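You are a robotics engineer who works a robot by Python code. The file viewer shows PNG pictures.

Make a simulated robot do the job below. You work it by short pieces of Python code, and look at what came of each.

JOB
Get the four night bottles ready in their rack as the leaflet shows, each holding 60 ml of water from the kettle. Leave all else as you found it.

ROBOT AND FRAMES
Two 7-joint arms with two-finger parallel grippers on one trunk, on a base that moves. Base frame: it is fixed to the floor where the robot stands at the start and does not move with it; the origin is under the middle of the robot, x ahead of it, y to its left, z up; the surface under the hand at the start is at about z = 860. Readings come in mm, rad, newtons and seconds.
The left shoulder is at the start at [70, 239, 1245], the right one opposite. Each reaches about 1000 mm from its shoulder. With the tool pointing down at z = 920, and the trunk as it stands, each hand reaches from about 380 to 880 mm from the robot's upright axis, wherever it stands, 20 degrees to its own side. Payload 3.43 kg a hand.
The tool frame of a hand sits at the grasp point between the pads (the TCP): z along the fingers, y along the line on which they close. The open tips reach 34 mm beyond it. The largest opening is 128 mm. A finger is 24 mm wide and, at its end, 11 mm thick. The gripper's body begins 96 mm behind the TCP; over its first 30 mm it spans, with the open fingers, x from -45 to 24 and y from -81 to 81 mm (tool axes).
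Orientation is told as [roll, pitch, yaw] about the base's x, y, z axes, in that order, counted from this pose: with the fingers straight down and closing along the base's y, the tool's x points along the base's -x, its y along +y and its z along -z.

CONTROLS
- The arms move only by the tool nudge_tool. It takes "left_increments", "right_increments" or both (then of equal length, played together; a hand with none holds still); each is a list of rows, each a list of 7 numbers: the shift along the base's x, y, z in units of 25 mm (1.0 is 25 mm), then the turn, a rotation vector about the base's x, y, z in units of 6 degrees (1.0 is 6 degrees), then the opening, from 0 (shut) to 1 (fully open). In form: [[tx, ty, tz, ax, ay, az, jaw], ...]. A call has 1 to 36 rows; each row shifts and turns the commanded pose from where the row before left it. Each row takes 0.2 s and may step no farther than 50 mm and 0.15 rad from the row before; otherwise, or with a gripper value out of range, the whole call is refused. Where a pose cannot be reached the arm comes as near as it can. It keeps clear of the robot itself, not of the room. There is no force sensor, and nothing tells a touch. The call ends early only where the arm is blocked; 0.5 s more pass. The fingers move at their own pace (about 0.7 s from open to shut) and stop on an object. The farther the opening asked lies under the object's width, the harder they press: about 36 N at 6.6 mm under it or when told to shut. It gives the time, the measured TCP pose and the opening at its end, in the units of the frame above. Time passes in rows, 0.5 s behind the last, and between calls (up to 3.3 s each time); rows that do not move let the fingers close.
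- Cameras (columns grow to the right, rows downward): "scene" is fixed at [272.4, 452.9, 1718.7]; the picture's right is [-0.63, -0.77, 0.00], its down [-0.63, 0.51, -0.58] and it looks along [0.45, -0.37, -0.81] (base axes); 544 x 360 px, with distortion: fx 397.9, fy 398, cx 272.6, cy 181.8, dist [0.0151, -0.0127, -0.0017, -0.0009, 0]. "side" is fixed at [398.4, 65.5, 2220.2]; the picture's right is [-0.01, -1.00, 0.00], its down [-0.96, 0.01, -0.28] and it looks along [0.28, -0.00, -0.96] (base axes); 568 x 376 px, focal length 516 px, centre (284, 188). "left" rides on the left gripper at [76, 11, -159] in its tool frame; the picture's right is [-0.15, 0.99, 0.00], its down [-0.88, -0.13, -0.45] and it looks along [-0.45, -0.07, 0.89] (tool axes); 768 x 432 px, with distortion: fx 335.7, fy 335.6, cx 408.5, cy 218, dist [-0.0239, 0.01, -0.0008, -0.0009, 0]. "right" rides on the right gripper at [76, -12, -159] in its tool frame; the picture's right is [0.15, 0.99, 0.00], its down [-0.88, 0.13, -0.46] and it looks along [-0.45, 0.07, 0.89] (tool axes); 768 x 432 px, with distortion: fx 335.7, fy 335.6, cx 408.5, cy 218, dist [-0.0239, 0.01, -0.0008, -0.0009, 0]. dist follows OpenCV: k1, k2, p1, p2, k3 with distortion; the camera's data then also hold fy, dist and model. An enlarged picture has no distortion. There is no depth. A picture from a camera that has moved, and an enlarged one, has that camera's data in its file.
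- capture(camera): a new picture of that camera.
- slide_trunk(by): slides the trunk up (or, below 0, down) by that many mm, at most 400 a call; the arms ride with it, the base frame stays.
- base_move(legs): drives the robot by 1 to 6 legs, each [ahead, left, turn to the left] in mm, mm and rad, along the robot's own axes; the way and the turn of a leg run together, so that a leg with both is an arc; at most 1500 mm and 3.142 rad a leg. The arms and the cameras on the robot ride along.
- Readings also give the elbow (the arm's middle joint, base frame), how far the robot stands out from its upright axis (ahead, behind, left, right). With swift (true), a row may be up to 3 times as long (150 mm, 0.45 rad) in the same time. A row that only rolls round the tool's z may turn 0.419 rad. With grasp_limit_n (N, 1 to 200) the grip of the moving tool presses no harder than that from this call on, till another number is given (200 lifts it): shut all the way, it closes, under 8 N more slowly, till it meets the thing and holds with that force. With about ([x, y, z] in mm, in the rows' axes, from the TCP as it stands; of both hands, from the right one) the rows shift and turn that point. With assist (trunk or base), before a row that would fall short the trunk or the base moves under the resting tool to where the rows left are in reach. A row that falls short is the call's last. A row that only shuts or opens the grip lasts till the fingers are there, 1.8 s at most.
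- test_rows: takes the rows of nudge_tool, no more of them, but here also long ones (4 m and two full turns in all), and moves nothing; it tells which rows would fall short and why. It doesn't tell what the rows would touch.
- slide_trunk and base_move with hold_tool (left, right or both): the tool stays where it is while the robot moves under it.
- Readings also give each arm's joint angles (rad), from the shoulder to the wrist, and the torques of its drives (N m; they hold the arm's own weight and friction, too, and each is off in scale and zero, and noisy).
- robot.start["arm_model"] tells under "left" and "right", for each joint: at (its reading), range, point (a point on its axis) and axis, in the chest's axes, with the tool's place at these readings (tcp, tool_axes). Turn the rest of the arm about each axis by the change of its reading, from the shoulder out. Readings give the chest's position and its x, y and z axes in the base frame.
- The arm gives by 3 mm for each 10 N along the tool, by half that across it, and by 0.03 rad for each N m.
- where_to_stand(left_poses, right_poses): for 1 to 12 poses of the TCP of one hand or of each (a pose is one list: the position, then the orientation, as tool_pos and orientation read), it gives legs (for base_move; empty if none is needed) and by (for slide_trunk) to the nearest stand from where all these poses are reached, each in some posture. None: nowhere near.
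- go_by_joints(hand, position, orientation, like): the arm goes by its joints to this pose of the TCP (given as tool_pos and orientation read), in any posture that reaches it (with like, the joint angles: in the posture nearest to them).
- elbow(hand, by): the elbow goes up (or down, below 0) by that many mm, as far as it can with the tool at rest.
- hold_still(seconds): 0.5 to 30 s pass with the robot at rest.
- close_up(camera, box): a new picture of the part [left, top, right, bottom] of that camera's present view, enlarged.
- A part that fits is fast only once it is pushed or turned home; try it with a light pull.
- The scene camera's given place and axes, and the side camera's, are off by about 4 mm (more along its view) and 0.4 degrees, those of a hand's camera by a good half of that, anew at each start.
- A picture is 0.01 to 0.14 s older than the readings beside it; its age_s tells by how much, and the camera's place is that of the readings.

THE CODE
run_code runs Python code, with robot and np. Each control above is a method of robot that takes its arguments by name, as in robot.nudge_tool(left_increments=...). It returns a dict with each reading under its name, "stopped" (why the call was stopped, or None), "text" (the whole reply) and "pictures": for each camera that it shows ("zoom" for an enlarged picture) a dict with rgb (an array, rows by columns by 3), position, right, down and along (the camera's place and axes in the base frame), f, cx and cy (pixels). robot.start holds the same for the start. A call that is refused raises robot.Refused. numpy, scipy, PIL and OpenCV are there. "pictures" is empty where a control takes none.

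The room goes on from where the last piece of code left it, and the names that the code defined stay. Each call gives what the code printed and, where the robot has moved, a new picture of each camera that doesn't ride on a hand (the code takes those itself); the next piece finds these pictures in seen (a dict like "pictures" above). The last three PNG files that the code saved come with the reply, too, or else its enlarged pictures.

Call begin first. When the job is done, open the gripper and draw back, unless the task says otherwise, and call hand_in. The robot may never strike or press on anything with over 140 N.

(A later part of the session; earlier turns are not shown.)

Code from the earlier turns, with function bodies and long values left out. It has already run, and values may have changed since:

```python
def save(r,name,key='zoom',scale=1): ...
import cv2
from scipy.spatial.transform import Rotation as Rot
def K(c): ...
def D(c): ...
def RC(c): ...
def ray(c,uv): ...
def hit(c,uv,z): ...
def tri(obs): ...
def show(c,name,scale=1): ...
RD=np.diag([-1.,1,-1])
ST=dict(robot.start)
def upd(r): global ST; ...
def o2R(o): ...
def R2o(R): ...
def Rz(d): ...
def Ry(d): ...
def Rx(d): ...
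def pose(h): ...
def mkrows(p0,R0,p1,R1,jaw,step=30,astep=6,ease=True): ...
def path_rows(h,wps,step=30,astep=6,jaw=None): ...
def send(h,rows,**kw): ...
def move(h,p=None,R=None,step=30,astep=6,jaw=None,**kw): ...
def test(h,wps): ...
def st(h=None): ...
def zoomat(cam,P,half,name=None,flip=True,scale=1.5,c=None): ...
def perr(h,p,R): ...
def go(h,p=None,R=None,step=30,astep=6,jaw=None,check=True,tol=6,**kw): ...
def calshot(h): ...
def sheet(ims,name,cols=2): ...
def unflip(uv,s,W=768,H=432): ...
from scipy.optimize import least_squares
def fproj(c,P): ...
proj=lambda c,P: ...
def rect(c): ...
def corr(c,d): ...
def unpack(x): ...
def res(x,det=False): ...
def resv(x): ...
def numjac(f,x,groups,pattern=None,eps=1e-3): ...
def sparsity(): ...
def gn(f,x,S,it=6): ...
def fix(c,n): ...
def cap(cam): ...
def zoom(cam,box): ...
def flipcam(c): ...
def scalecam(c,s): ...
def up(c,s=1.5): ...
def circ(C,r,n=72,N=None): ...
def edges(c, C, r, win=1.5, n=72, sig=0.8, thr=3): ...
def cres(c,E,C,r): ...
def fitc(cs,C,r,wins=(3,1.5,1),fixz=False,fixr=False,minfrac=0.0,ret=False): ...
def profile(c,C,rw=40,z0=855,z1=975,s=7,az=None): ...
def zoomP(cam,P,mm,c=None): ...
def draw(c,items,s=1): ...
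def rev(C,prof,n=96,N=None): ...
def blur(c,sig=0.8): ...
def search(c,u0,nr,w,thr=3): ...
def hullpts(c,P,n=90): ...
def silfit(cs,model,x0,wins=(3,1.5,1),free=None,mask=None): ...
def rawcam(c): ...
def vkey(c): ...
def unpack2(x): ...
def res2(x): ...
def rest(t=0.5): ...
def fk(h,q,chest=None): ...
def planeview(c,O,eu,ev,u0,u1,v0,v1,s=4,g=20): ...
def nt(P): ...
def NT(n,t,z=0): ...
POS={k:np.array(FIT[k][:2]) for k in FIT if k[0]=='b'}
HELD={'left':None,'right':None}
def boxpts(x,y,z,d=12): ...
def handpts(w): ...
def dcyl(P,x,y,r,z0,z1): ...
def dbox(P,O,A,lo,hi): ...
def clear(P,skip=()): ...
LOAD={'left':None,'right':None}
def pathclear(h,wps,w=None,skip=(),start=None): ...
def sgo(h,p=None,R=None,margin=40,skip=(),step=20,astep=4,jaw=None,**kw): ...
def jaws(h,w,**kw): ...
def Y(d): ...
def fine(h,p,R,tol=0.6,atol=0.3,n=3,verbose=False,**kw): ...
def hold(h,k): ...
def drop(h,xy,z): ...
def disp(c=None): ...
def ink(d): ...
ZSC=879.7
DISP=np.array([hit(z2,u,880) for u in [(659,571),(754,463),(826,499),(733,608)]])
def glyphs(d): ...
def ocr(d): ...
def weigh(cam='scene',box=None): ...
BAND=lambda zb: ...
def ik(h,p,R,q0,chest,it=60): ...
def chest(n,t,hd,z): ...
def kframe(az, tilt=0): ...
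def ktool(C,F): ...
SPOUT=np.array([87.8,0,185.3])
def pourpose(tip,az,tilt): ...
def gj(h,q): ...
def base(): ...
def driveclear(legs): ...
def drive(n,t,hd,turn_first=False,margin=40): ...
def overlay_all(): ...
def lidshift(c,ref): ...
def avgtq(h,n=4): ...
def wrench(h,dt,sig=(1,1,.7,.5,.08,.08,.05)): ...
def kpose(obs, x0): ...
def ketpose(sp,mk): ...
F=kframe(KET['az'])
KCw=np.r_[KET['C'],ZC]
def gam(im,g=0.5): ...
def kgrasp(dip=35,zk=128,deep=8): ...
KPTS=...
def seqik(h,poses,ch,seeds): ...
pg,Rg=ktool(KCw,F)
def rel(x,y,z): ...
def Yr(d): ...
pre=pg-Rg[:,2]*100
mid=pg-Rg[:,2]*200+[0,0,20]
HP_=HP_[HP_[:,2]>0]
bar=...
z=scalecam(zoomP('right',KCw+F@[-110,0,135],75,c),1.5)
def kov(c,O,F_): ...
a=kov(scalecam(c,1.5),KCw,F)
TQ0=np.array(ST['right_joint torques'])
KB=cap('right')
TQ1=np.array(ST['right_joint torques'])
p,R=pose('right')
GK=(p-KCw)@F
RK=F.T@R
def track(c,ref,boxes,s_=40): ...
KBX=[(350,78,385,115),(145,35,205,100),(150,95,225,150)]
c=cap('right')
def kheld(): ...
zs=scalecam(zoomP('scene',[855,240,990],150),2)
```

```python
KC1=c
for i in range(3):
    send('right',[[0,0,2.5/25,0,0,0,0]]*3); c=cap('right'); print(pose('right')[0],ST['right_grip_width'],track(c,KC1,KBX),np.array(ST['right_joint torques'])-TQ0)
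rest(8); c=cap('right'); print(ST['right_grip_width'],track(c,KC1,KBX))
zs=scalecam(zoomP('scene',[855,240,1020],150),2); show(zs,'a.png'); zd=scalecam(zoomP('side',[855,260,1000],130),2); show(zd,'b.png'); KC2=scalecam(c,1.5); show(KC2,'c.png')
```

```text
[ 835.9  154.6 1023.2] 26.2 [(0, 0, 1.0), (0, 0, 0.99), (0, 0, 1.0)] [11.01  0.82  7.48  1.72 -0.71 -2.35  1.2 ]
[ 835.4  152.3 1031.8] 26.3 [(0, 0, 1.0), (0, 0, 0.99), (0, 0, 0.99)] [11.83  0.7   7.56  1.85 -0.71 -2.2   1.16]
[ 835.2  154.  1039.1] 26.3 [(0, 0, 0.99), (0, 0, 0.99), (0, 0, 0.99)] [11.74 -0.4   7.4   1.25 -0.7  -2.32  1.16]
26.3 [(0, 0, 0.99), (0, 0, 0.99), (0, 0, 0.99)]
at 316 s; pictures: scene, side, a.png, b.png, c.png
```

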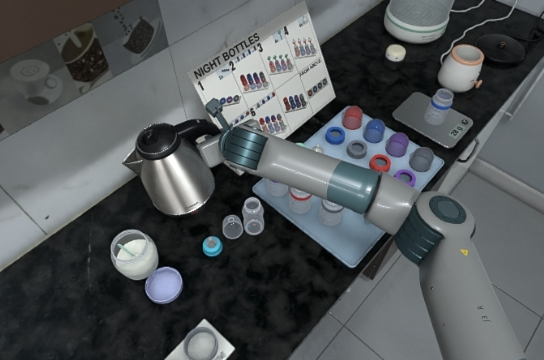

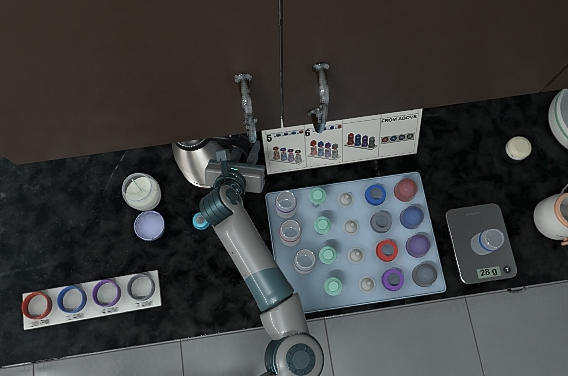

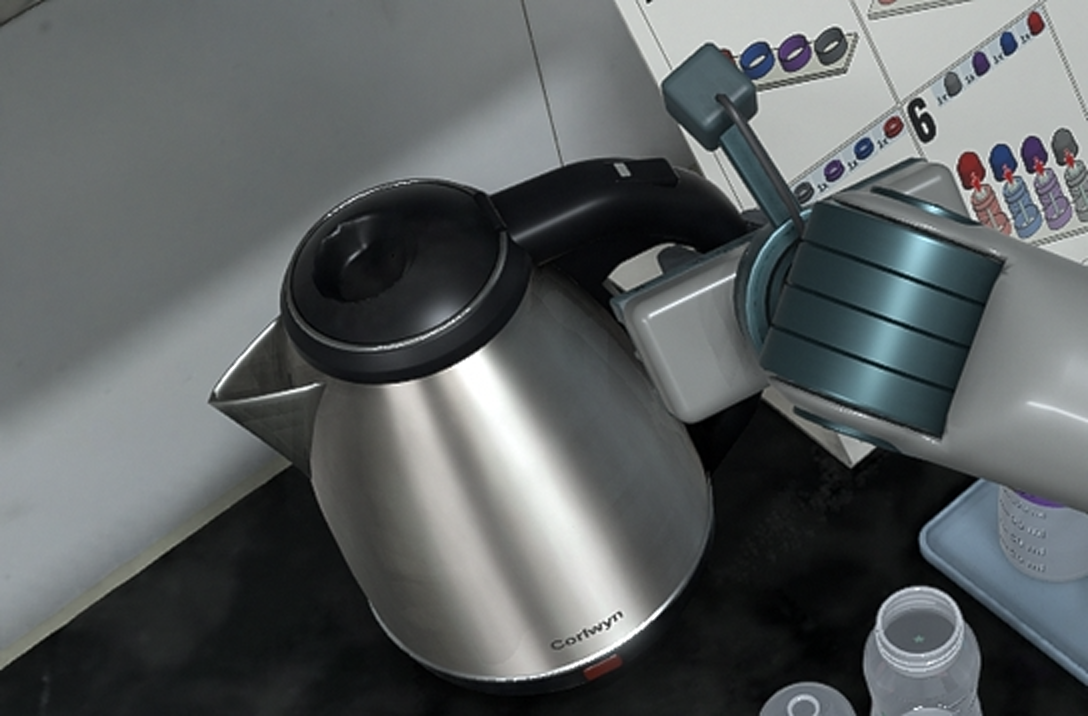

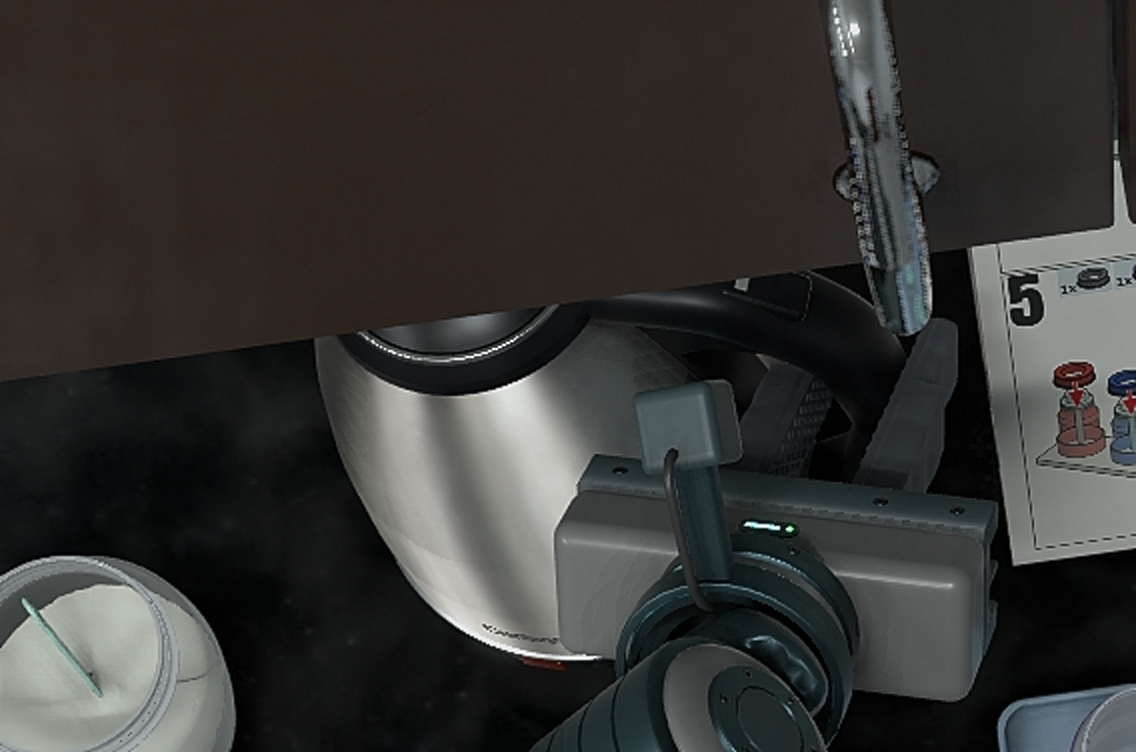

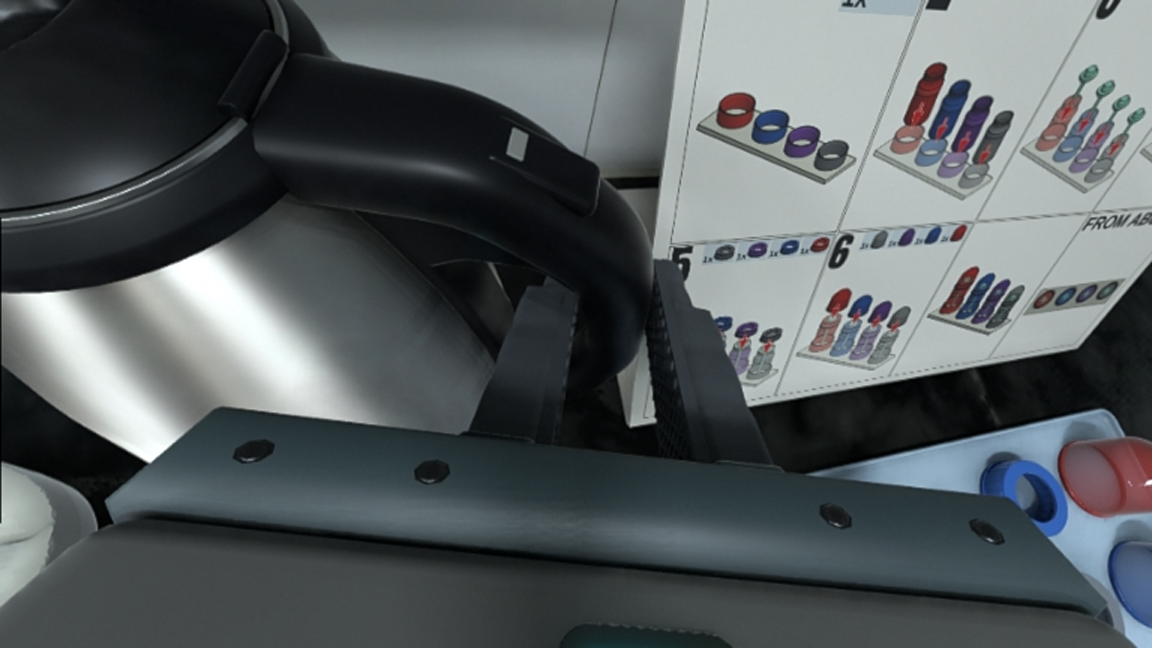

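```python
MARK=np.array([-92.3,0,200.3]); LAMP=np.array([5.8,78.2,16.3])
def kfit(obs,prior=1.0):
    O,F_=kheld(); G=np.array([-121,0,130.])
    def pp(x):
        F2=F_@Rot.from_rotvec(np.radians(x[3:])).as_matrix(); return O+F_@(G+x[:3])-F2@G,F2
    def f(x):
        O2,F2=pp(x); r=[(proj(c,O2+F2@P)[0]-u)*((O2+F2@P-c['position'])@RC(c)[2])/c['f']/0.7 for c,u,P in obs]
        return np.r_[np.concatenate(r),prior*x/np.array([3,3,4,3,10,5])]
    s_=least_squares(f,np.zeros(6)); print('kettle in hand: change',s_.x.round(1),'res mm',(s_.fun[:-6]*0.7).round(1)); return pp(s_.x)
def kset(O,F_):
    global GK,RK
    p,R=pose('right'); GK=(p-O)@F_; RK=F_.T@R; LOAD['right']=(KPTS-GK)@RK; HELD['right']='kettle'
    print('az,tilt,roll',Rot.from_matrix(F_).as_euler('ZYX',degrees=True).round(1),'spout',(O+F_@SPOUT).round(1))
GK0,RK0=GK.copy(),RK.copy()
kset(*kfit([(zs,(209,402),SPOUT),(zs,(623,170),MARK),(KC2,(517,145),MARK),(zs,(602,668),LAMP),(zd,(543,663),LAMP)]))
show(kov(zs,*kheld()),'a.png')
def gpose(G,az,tilt):
    # tool pose with the middle of the kettle's bar at G
    F_=kframe(az,tilt); return ktool(np.array(G,float)-F_@np.array([-121,0,130.]),F_)
W1=gpose([838,153,1170],81,12); W2=gpose([720,100,1175],90,15); W3=gpose([730,110,1175],130,15); W4=gpose([740,180,1175],170,15)
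print(pathclear('right',[W1,W2,W3,W4],26)); print(test('right',[W1,W2,W3,W4]))
```

```text
kettle in hand: change [ 1.7 -0.5 -4.2  2.1  6.4  0.3] res mm [ 0.8 -0.2 -0.4 -0.2 -0.5  0.4  0.1 -0.6 -0.4  0.2]
az,tilt,roll [81.3  5.9  2. ] spout [ 876.3  364.6 1069.5]
[('counter', 26.3), ('leaflet', 28.9), ('sbottle', 37.5), ('scap', 48.6)]
every row is in reach
at 316 s; pictures: scene, side, a.png
```

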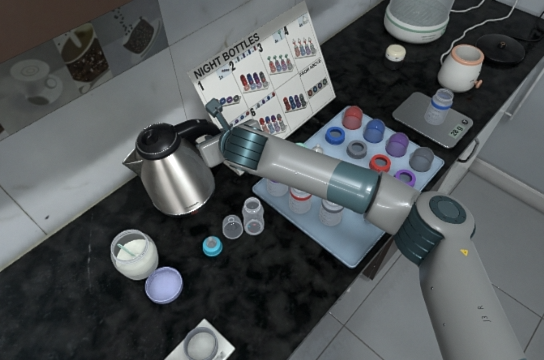

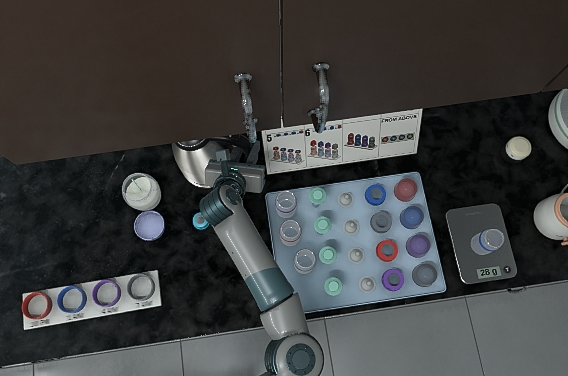

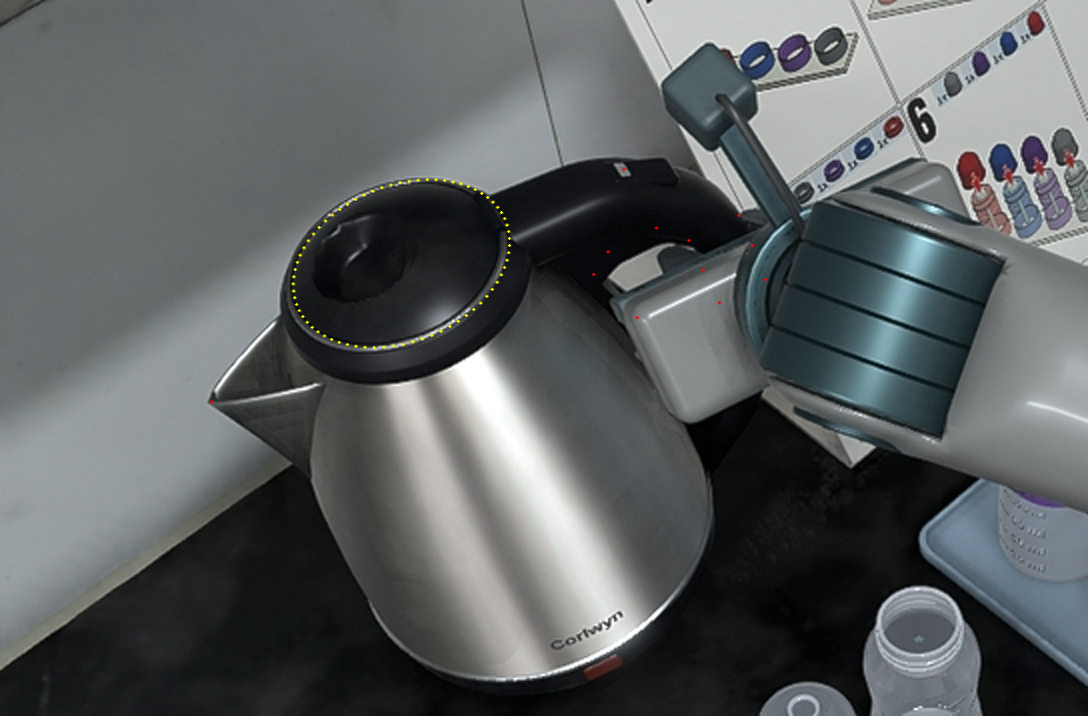

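```python
def kchk(ref=None):
    c=cap('right'); t=track(c,ref or KC1,KBX); print('w',ST['right_grip_width'],'slip',t,'q',ST['right_joint angles']); return c
W1=gpose([835,153,1200],81,12); W2=gpose([740,130,1205],95,15); W3=gpose([720,250,1205],135,15); W4=gpose(NT(715,310,1205),175,15)
print(pathclear('right',[W1,W2,W3,W4],26)); print(test('right',[W1,W2,W3,W4]))
sgo('right',*W1,margin=20,step=8,astep=1); kchk()
for W_ in (W2,W3,W4):
    sgo('right',*W_,margin=35,step=8,astep=2); c=kchk()
show(c,'a.png')
```

```text
[('counter', 26.3), ('leaflet', 28.9), ('scap', 48.6), ('jar', 54.3)]
every row is in reach
w 27.3 slip [(-5, -1, 0.98), (-2, 5, 0.95), (-1, 4, 0.99)] q [1.499, 0.874, -1.119, 1.37, -2.409, 1.332, 0.63]
w 27.3 slip [(-5, -1, 0.97), (-2, 5, 0.92), (0, 3, 0.97)] q [1.44, 1.152, -1.063, 1.719, -2.215, 1.269, 0.464]
w 27.2 slip [(-5, -1, 0.98), (-1, 2, 0.67), (-1, 4, 0.9)] q [1.405, 1.133, -1.014, 1.662, -1.656, 1.051, -0.246]
w 27.2 slip [(-2, 5, 0.85), (-1, 1, 0.36), (0, 3, 0.88)] q [1.408, 0.899, -0.967, 1.515, -1.206, 1.236, -0.869]
at 335 s; pictures: scene, side, a.png
```

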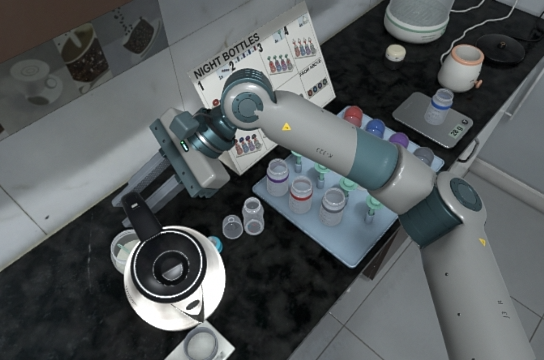

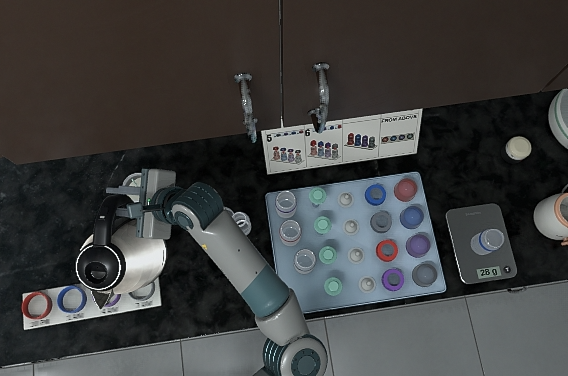

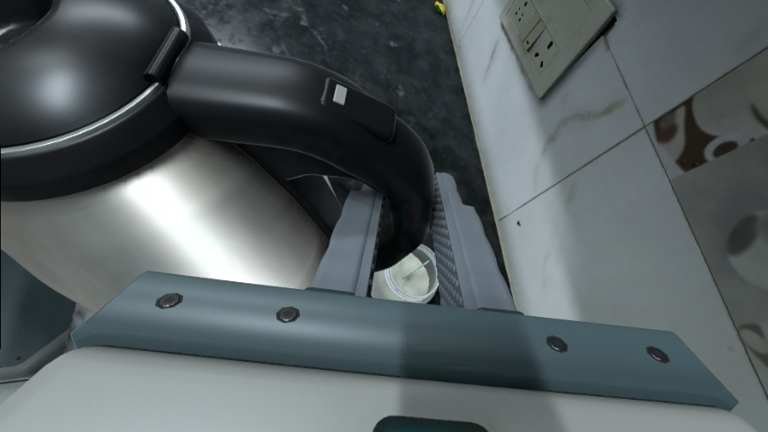

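```python
sgo('right',*gpose(NT(715,310,1215),175,20),step=8,astep=1); rest()
O,F_=kheld(); zs=scalecam(zoomP('scene',O+F_@[40,0,190],90),2); show(zs,'a.png'); KC1=kchk()
drive(0,430,8); rest(); kchk()
```

```text
w 27.2 slip [(1, 7, 0.81), (-1, 1, 0.35), (1, 2, 0.87)] q [1.417, 0.916, -0.96, 1.559, -1.246, 1.21, -0.88]
base n,t [ -2.8 434.9] hd 7.91 clear [('right:cupboard', 69), ('right:sbottle', 100)]
w 27.2 slip [(4, 1, 0.84), (2, -4, 0.98), (1, -4, 0.99)] q [1.415, 0.916, -0.96, 1.56, -1.25, 1.206, -0.881]
at 340 s; pictures: scene, side, a.png
```

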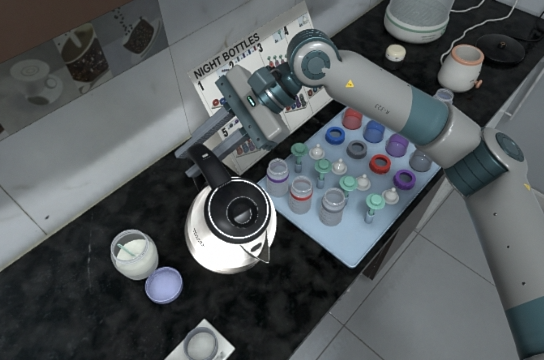

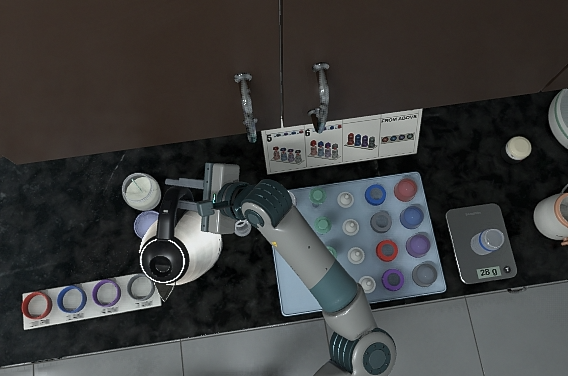

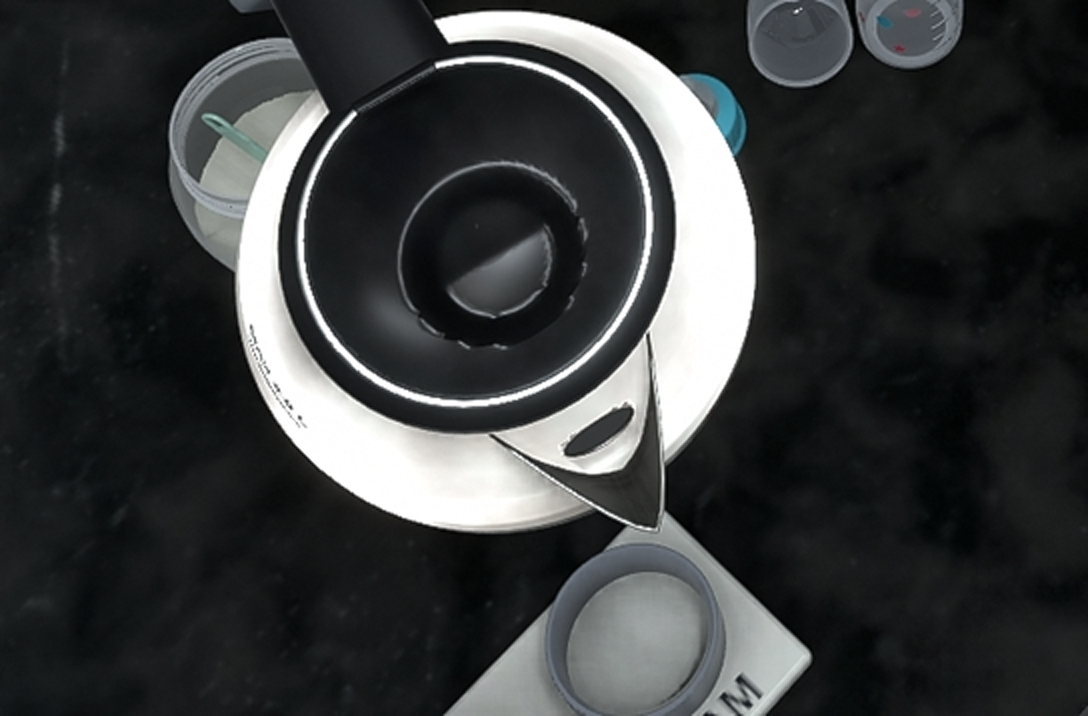

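```python
c0=KC1; KC1=cap('right'); sheet([gam(c0['rgb'],.7),gam(KC1['rgb'],.7)],'a.png')
def follow(dt_,dn=0):
    v=Rz(-np.degrees(base()[2]))@NT(dn,dt_)
    p0,_=pose('right'); r=upd(robot.base_move(legs=[[float(v[0]),float(v[1]),0.]],hold_tool='right')); print('base',nt(base()).round(0),'tool moved',(pose('right')[0]-p0).round(1))
p,R=pose('right'); print(test('right',[(p+NT(-20,-255),R)]))
sgo('right',p+NT(-20,-255),R,step=10,margin=35); kchk()
follow(-255); kchk()
```

```text
every row is in reach
w 27.3 slip [(4, -2, 0.78), (0, 0, 0.99), (1, 0, 0.97)] q [1.429, 1.061, -0.846, 1.031, -1.094, 1.599, -1.412]
base [  2. 179.] tool moved [-1.   4.9 -1.3]
w 27.3 slip [(6, -1, 0.78), (0, 0, 0.98), (1, 0, 0.97)] q [1.41, 0.955, -0.96, 1.637, -1.246, 1.187, -0.836]
at 352 s; pictures: scene, side, a.png
```

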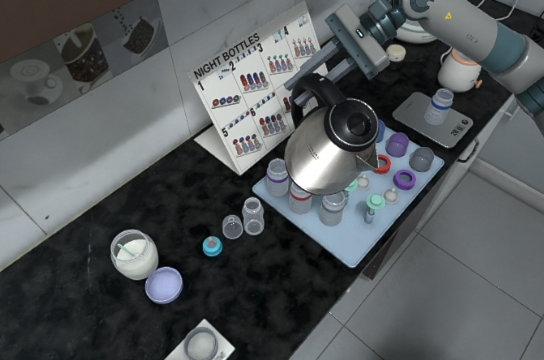

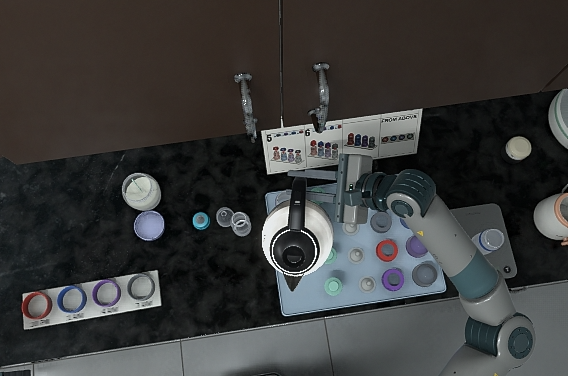

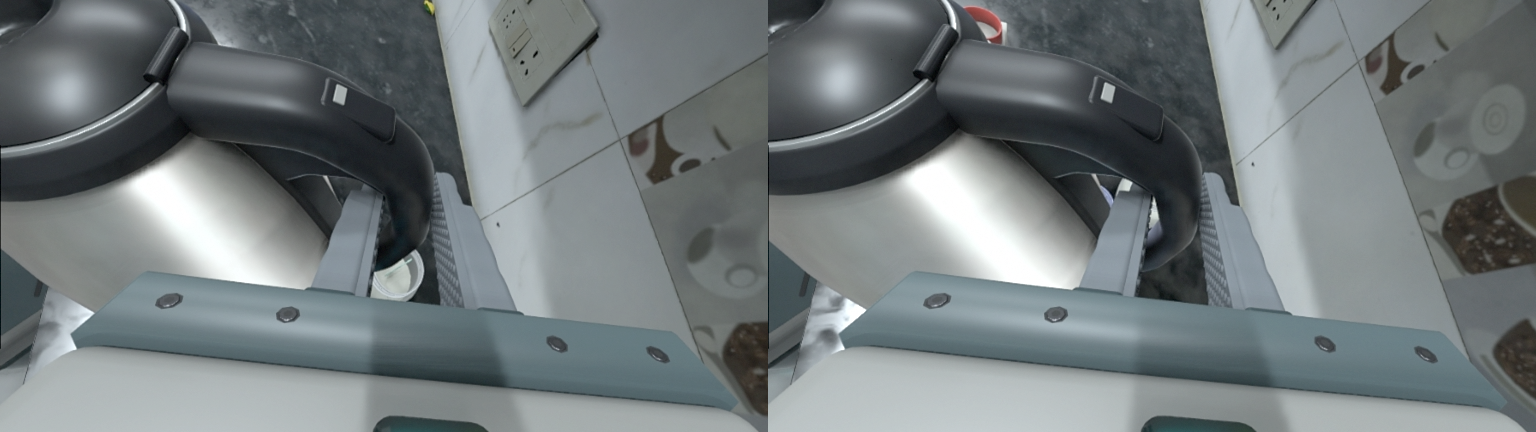

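```python
KBX=[(329,82,351,107),(145,35,200,95),(150,95,215,145)]
for i in range(2):
    p,R=pose('right'); sgo('right',p+NT(0,-250),R,step=10,margin=35); kchk()
    follow(-255); kchk()
st(); O,F_=kheld(); print(nt(O+F_@SPOUT),(O+F_@SPOUT)[2],ST['chest position'])
print(weigh()[0])
```

```text
w 27.3 slip [(0, 0, 0.97), (0, 0, 0.96), (0, 1, 0.94)] q [1.428, 1.065, -0.85, 1.052, -1.091, 1.59, -1.4]
base [ -2. -73.] tool moved [-2.4 -1.   2.1]
w 27.3 slip [(-1, 0, 0.97), (0, 0, 0.96), (0, 1, 0.95)] q [1.438, 0.948, -0.983, 1.63, -1.239, 1.183, -0.831]
w 27.3 slip [(-1, 0, 0.98), (0, 0, 0.92), (-1, 1, 0.91)] q [1.443, 1.059, -0.874, 1.049, -1.082, 1.578, -1.398]
base [  -3. -330.] tool moved [-1.5 -3.6 -1. ]
w 27.3 slip [(-1, 0, 0.98), (0, 1, 0.93), (-1, 1, 0.91)] q [1.445, 0.949, -1.012, 1.635, -1.236, 1.159, -0.833]
left [ 386.5  168.9 1109.3] [-0.1  0.1  7.3] w 128.1 elb [106.3, 347.7, 1268.9] q [2.131, 1.431, -1.805, 2.222, 1.829, -1.775, 0.805]
right [ 764.3 -475.6 1216.8] [ 28.2  48.5 -74.1] w 27.3 elb [458.2, -846.8, 1212.0] q [1.445, 0.949, -1.012, 1.635, -1.236, 1.159, -0.833]
[ 483.037 -519.434] 1195.7009807127877 [47.6, -324.5, 1227.9]
(28, 1.0)
at 375 s; pictures: scene, side, 529_zoom.png
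```

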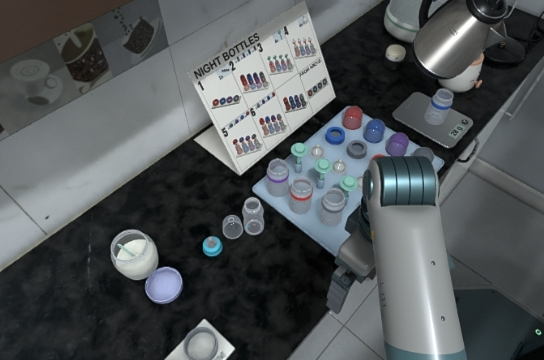

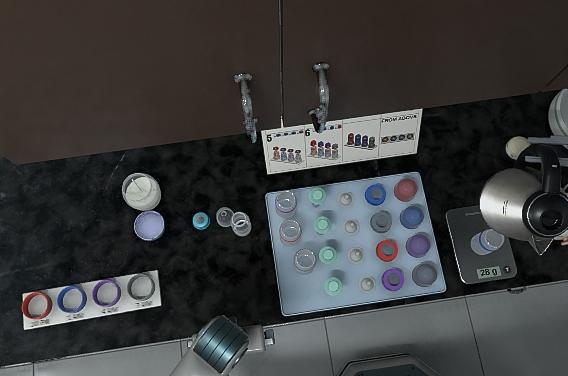

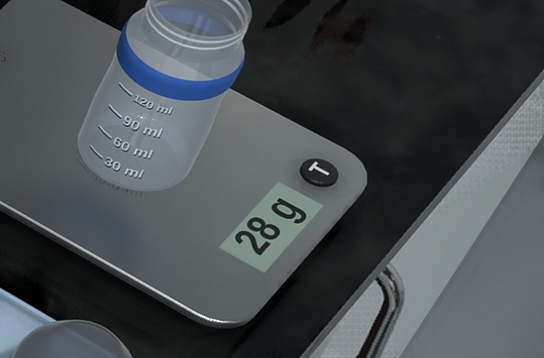

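```python
PAZ=175; sdir=kframe(PAZ)[:,0]
def tipat(z,back=6): return np.r_[POS[ONS],z]-sdir*back
ONS='b_blue'
seq=[pourpose(tipat(z_),PAZ,t_) for z_,t_ in [(1190,20),(1085,32),(1040,45),(1005,58),(995,70),(995,85)]]
print(test('right',seq)); print(pathclear('right',seq,27))
Rl=Rz(-92)@Ry(-48)@RD
print(test('left',[([560,-30,1120],Rz(-50)@Ry(-25)@RD),([650,-255,1060],Rl)]),pathclear('left',[([560,-30,1120],Rz(-50)@Ry(-25)@RD),([650,-255,1060],Rl)]))
sgo('right',*seq[0],step=8,astep=1.5,margin=35); sgo('right',*seq[1],step=8,astep=1,margin=30); kchk()
sgo('left',[560,-30,1120],Rz(-50)@Ry(-25)@RD,step=15); sgo('left',[650,-255,1060],Rl,step=12); rest(); st('left')
LW=cap('left'); show(kov(up(LW,1.5),*kheld()),'a.png'); print(weigh()[0])
```

```text
every row is in reach
[('b_blue', 16.4), ('cream', 51.4), ('scale', 52.9), ('counter', 57.1)]
every row is in reach [('k_blue', 104.3), ('k_grey', 104.5), ('k_purple', 104.9), ('v1', 105.2)]
w 27.3 slip [(-1, 0, 0.97), (1, 0, 0.8), (-1, 1, 0.92)] q [1.306, 0.881, -0.993, 1.501, -1.337, 0.998, -1.133]
left [ 650.3 -256.4 1059.1] [  0.1 -48.2 -92.4] w 128.1 elb [428.0, 176.3, 1207.3] q [1.517, 0.574, -1.497, 1.658, 2.108, -0.977, -0.833]
(28, 1.0)
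at 393 s; pictures: scene, side, a.png
```

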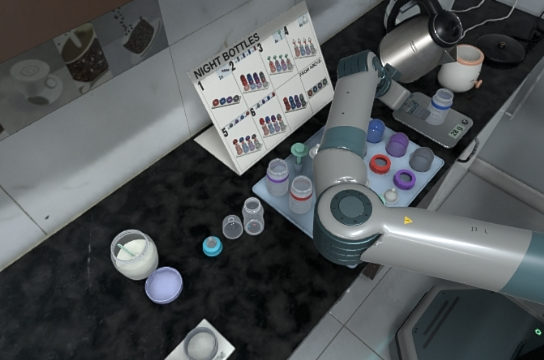

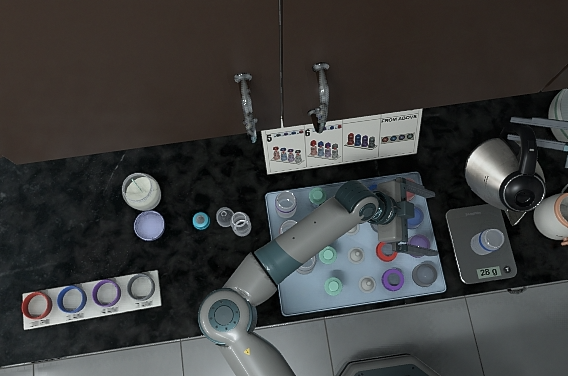

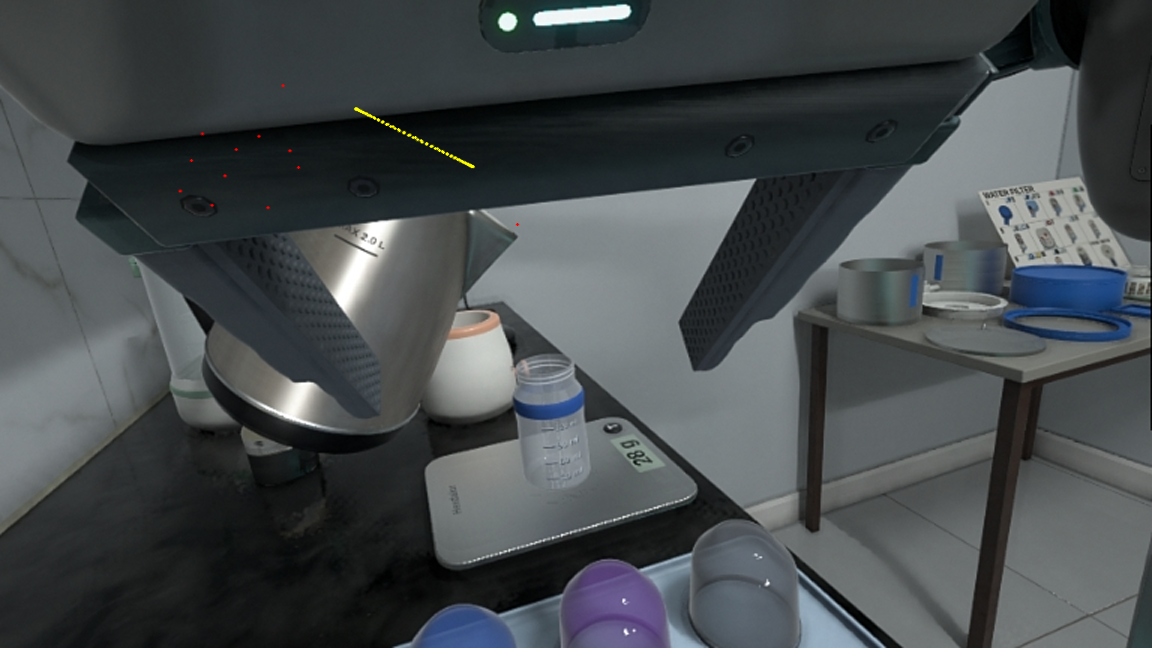

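```python
def tipviews(mm=45):
    O,F_=kheld(); P=O+F_@SPOUT; V=[up(zoomP(cam,P,mm),1) for cam in('left','scene','side')]
    # square crops about the predicted tip, scaled to 500 px
    out=[]
    for c in V:
        u=proj(c,P)[0]; k=c['f']/((P-c['position'])@RC(c)[2]); s_=250/(mm*k); M=np.float32([[s_,0,250-u[0]*s_],[0,s_,250-u[1]*s_]])
        c2=dict(c,rgb=cv2.warpAffine(c['rgb'],M,(500,500),flags=cv2.INTER_CUBIC),f=c['f']*s_,fy=c['f']*s_,cx=c['cx']*s_+M[0,2],cy=c['cy']*s_+M[1,2]); out.append(c2)
    return out
def tipsheet(V,name):
    O,F_=kheld(); show(np.hstack([draw(dict(c,rgb=gam(c['rgb'],.7)),[((O+F_@SPOUT)[None],(255,0,0)),(circ([*POS[ONS],ZSC+97],21,24),(0,255,0))]) for c in V]),name)
TV=tipviews(); tipsheet(TV,'a.png'); KC2=scalecam(cap('right'),1.5); show(KC2,'b.png')
```

```text
at 393 s; pictures: a.png, b.png
```

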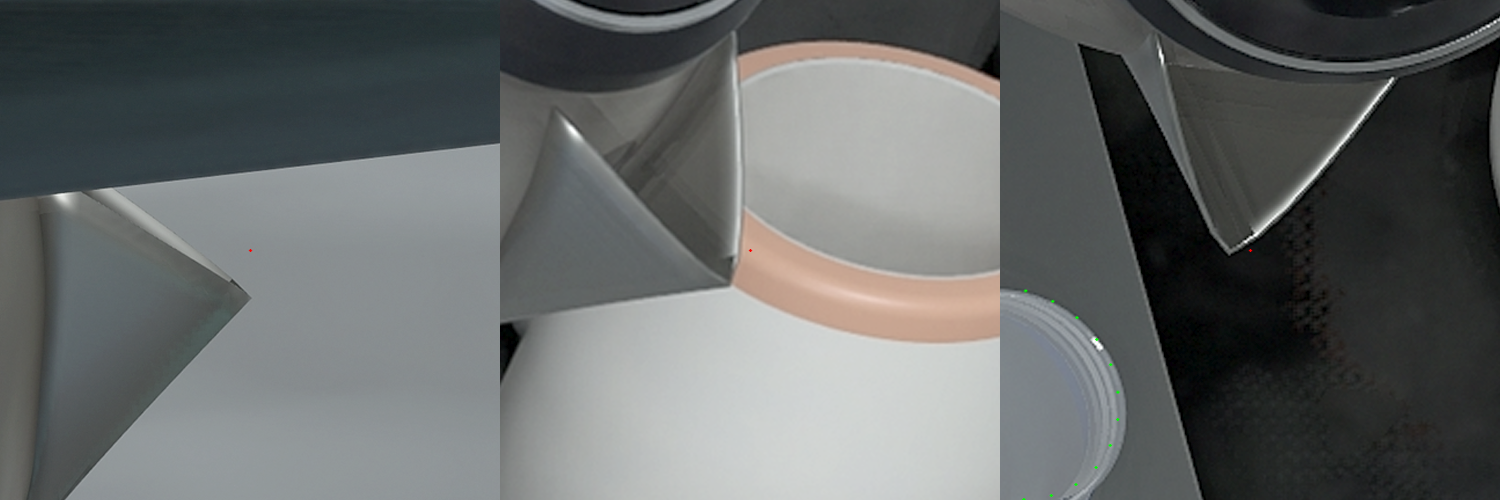

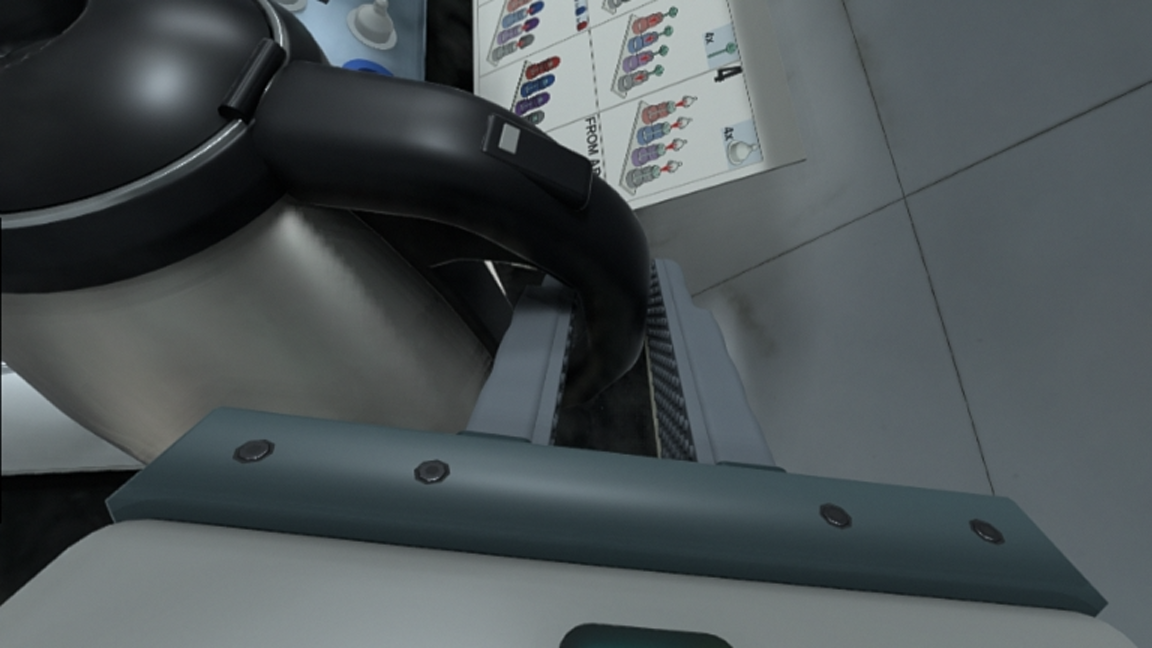

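```python
def tipfit(TV,us,mark=None):
    obs=[(c,u,SPOUT) for c,u in zip(TV,us) if u is not None]
    print('tip',tri([(c,u) for c,u,_ in obs]))
    if mark: obs.append((mark[0],mark[1],MARK))
    kset(*kfit(obs))
tipfit(TV,[(250,297),(231,286),(229,254)],(KC2,(509,138)))
g=np.array(np.meshgrid(np.arange(-78,79,2.),np.arange(-78,79,2.),np.arange(21,190,2.))).reshape(3,-1).T
g=g[np.hypot(g[:,0],g[:,1])<np.interp(g[:,2],[20,60,100,135,170,190],[77,77,73,66,56,50])]
for t_ in range(30,96,5): print(t_,int(((g-SPOUT)@Ry(t_)[2]<0).sum()*0.008),end=' | ')
print()
KC1=cap('right')
def ktilt(): return Rot.from_matrix(kheld()[1]).as_euler('ZYX',degrees=True)
def tipz(t_): return float(np.interp(t_,[20,32,45,55,65,90],[1190,1080,1030,1004,996,994]))
def rd():
    (w,s_),d,c=weigh()
    if w is None:
        c=zoomP('side',DISP.mean(0),60); w=ocr(disp(c)[0])[0]
    return w
t_=34.
while t_<50:
    t_+=2; p,R=pourpose(tipat(tipz(t_)),PAZ,t_); move('right',p,R,step=8,astep=1); w=rd()
    O,F_=kheld(); print(t_,ktilt().round(1),(O+F_@SPOUT-tipat(tipz(t_))).round(1),w,ST['right_grip_width'],track(cap('right'),KC1,KBX))
    if w!=28 or abs(ST['right_grip_width']-27.3)>0.5: break
if w!=28: move('right',*pourpose(tipat(tipz(t_)+5),PAZ,t_-6),step=20,astep=3)
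TV=tipviews(); tipsheet(TV,'a.png')
```

```text
tip (array([ 634.148, -451.651, 1075.687]), [array([ 0.7, -0.2]), array([-2. , -0.2]), array([1.2, 0.9])])
kettle in hand: change [ 2.3 -2.  -3.   2.7  1.2  1.2] res mm [-0.1 -0.3 -0.5 -0.3  0.2 -0.1 -0.8  0. ]
az,tilt,roll [176.4  33.3   3.6] spout [ 634.4 -451.5 1076. ]
30 1944 | 35 1778 | 40 1576 | 45 1342 | 50 1065 | 55 817 | 60 599 | 65 413 | 70 258 | 75 136 | 80 47 | 85 2 | 90 0 | 95 0 | 
36.0 [174.8  35.9   0.1] [0.4 3.2 0.2] 28 27.1 [(0, -1, 0.98), (0, 0, 0.99), (0, 0, 0.98)]
38.0 [175.2  37.7  -0.2] [-2.  -1.8  1.3] 28 27.1 [(1, -1, 0.99), (0, 0, 0.96), (0, 0, 0.97)]
40.0 [174.8  40.1  -0.2] [ 1.8  1.  -1.1] 28 27.0 [(2, -1, 0.97), (1, -1, 0.94), (0, 0, 0.97)]
42.0 [175.   41.9   0.1] [ 0.4 -1.4  1.3] 28 26.4 [(7, -2, 0.97), (5, -6, 0.94), (2, -3, 0.96)]
at 398 s; pictures: scene, side, a.png
```

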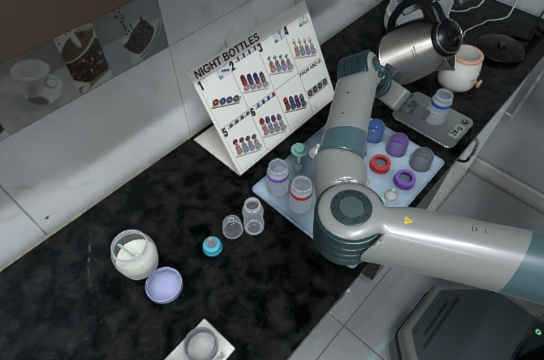

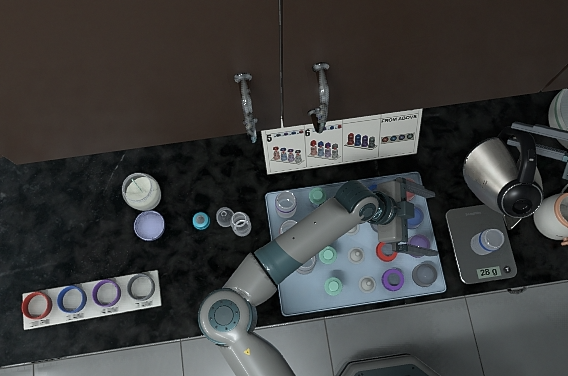

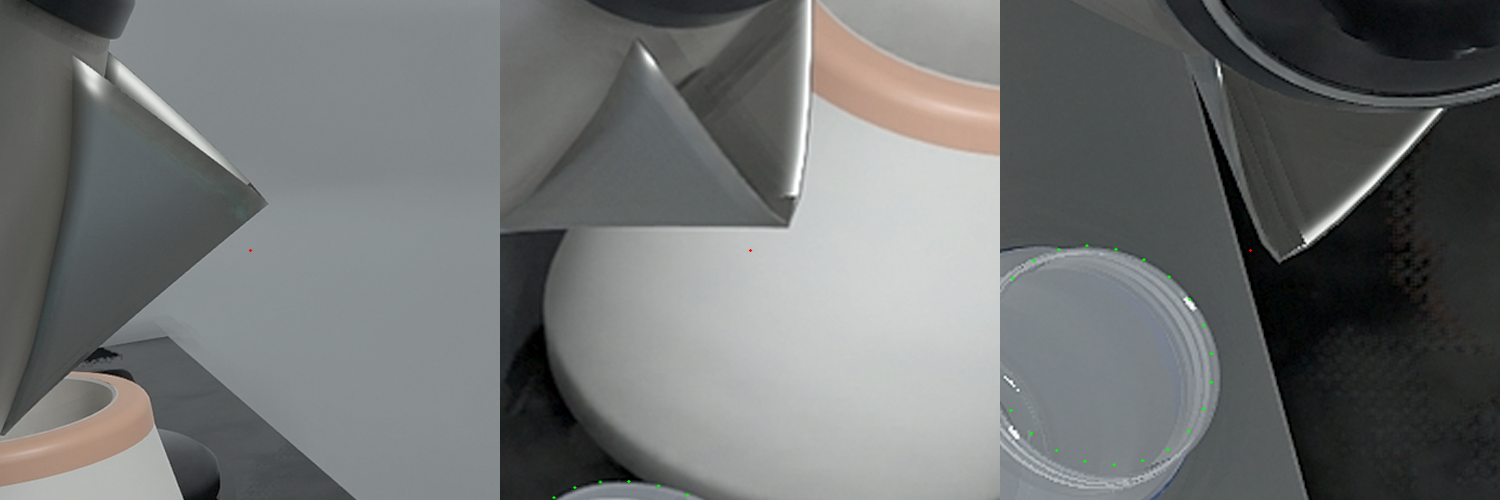

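```python
def subtrack(c,ref,boxes,s_=25):
    a=cv2.cvtColor(gam(ref['rgb'],.6),cv2.COLOR_RGB2GRAY); b=cv2.copyMakeBorder(cv2.cvtColor(gam(c['rgb'],.6),cv2.COLOR_RGB2GRAY),s_,s_,s_,s_,cv2.BORDER_REPLICATE); o=[]
    for (x0,y0,x1,y1) in boxes:
        m=cv2.matchTemplate(b[y0:y1+2*s_,x0:x1+2*s_],a[y0:y1,x0:x1],cv2.TM_CCOEFF_NORMED); _,mx,_,(i,j)=cv2.minMaxLoc(m)
        i=min(max(i,1),2*s_-1); j=min(max(j,1),2*s_-1)
        dx=0.5*(m[j,i-1]-m[j,i+1])/(m[j,i-1]-2*mx+m[j,i+1]); dy=0.5*(m[j-1,i]-m[j+1,i])/(m[j-1,i]-2*mx+m[j+1,i])
        o.append((i+dx-s_,j+dy-s_,mx))
    return np.array(o)
def kref(uvs):
    # reference for in-hand tracking: picture, feature pixels, their kettle-frame points
    global KREF
    c=cap('right'); O,F_=kheld(); P=[]
    for u,zk in zip(uvs,[200.3,212,209]):
        d=ray(c,u)@F_; o=(c['position']-O)@F_; P.append(o+d*(zk-o[2])/d[2])
    KREF=(c,np.array(uvs,float),np.array(P),GK.copy(),RK.copy())
def ktrack(verbose=False):
    global GK,RK
    ref,uvs,P,GKr,RKr=KREF; c=cap('right'); hs=[12,14,14]
    bx=[(int(u[0])-h,int(u[1])-h,int(u[0])+h,int(u[1])+h) for u,h in zip(uvs,hs)]
    t=subtrack(c,ref,bx); p,R=pose('right'); F0_=R@RKr.T; O0_=p-F0_@GKr; G=np.array([-121,0,130.])
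    def pp(x):
        F2=F0_@Rot.from_rotvec(np.radians(x[3:])).as_matrix(); return O0_+F0_@(G+x[:3])-F2@G,F2
    wt=(t[:,2]>0.75)[:,None]*1.0
    def f(x):
        O2,F2=pp(x); return np.r_[((proj(c,O2+P@F2.T)-uvs-t[:,:2])*wt).ravel()/0.7,x/np.array([1.5,1,1.5,2,6,2])]
    x=least_squares(f,np.zeros(6)).x; O,F_=pp(x); GK=(p-O)@F_; RK=F_.T@R; LOAD['right']=(KPTS-GK)@RK
    if verbose: print(t.round(1).tolist(),x.round(1))
    return uvs+t[:,:2],t[:,2].min()
KC2=scalecam(cap('right'),1.5); t=subtrack(cap('right'),KC1,KBX); mu=(np.array([509,138])+t[0,:2]*1.5); print(mu)
tipfit(TV,[(267,203),(289,226),(279,262)],(KC2,mu))
kref([mu/1.5,(158,68),(183,26)]); im=gam(KREF[0]['rgb'],.6).copy()
for u in KREF[1]: cv2.rectangle(im,(int(u[0])-13,int(u[1])-13),(int(u[0])+13,int(u[1])+13),(255,255,0))
show(im[:220,:500],'b.png',2)
t_=ktilt()[1]
for i in range(14):
    t_=ktilt()[1]+1.5; move('right',*pourpose(tipat(tipz(t_)),PAZ,t_),step=8,astep=1); w=rd(); uv,q_=ktrack(); 
    O,F_=kheld(); print(round(t_,1),ktilt().round(1),(O+F_@SPOUT-tipat(tipz(t_))).round(1),w,ST['right_grip_width'],round(q_,2))
    kref(uv)
    if w!=28 or ktilt()[1]>46 or q_<0.75: break
if w!=28: move('right',*pourpose(tipat(tipz(t_)+5),PAZ,t_-6),step=20,astep=3)
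TV=tipviews(); tipsheet(TV,'a.png')
```

```text
[519.932 135.587]
tip (array([ 630.045, -452.977, 1050.48 ]), [array([-0.4,  1.1]), array([ 0.3, -2.3]), array([-0.8,  1.7])])
kettle in hand: change [ 0.  -0.5  0.5  0.7 -2.2  0.8] res mm [-0.1  0.2  0.  -0.4 -0.2  0.3 -0.1  0. ]
az,tilt,roll [176.   39.7   1.5] spout [ 630.1 -452.9 1050.5]
41.2 [174.7  37.8  -0.9] [-4.7  0.3 10.3] 28 24.4 0.89
39.3 [174.8  39.3  -0.3] [-1.2  0.3  0.2] 28 24.1 0.98
40.8 [174.8  38.   -0.1] [-5.1  0.4 10.7] 28 22.6 0.91
Traceback (most recent call last):
  File "code70", line 37, in <module>
    t_=ktilt()[1]+1.5; move('right',*pourpose(tipat(tipz(t_)),PAZ,t_),step=8,astep=1); w=rd(); uv,q_=ktrack();
                                                                                                     ~~~~~~^^
  File "code70", line 21, in ktrack
    t=subtrack(c,ref,bx); p,R=pose('right'); F0_=R@RKr.T; O0_=p-F0_@GKr; G=np.array([-121,0,130.])
  File "code70", line 5, in subtrack
    m=cv2.matchTemplate(b[y0:y1+2*s_,x0:x1+2*s_],a[y0:y1,x0:x1],cv2.TM_CCOEFF_NORMED); _,mx,_,(i,j)=cv2.minMaxLoc(m)
cv2.error: OpenCV(4.12.0) /io/opencv/modules/imgproc/src/templmatch.cpp:587: error: (-215:Assertion failed) corr.rows <= img.rows + templ.rows - 1 && corr.cols <= img.cols + templ.cols - 1 in function 'crossCorr'
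at 402 s; pictures: scene, side, b.png
```

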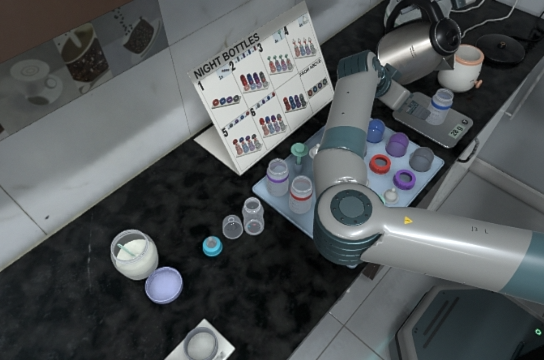

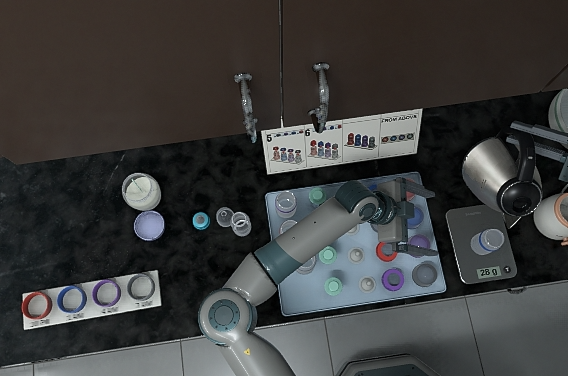

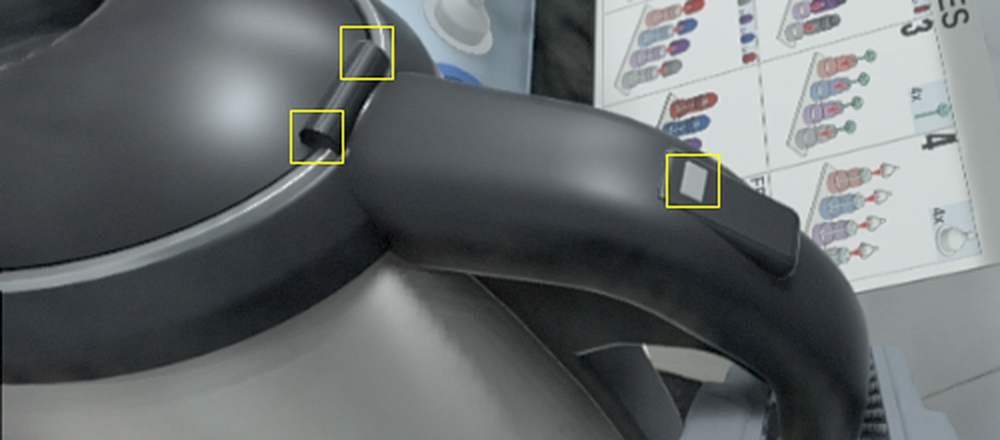

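```python
_sub=subtrack
def subtrack(c,ref,boxes,s_=25): return _sub(c,ref,[(max(0,a),max(0,b),x,max(y,8)) for a,b,x,y in boxes],s_)
rest(); print(rd(),ktrack(True),ST['right_grip_width'],ktilt())
TV=tipviews(); tipsheet(TV,'a.png'); KC2=scalecam(cap('right'),1.5); show(gam(KC2['rgb'],.7),'b.png')
O,F_=kheld(); LW=up(cap('left'),1.5); show(draw(LW,[O+KPTS@F_.T]),'c.png')
```

```text
[[-0.0, 0.1, 1.0], [0.1, 0.2, 1.0], [0.0, 0.1, 1.0]] [-0.6 -0.8 -0.5  0.2  0.   0.1]
28 (array([[371.493,  90.838],
       [179.979,  49.876],
       [203.455,   6.689]]), np.float64(0.9904205799102783)) 22.6 [174.832  39.592   0.2  ]
at 402 s; pictures: scene, side, a.png, b.png, c.png
```

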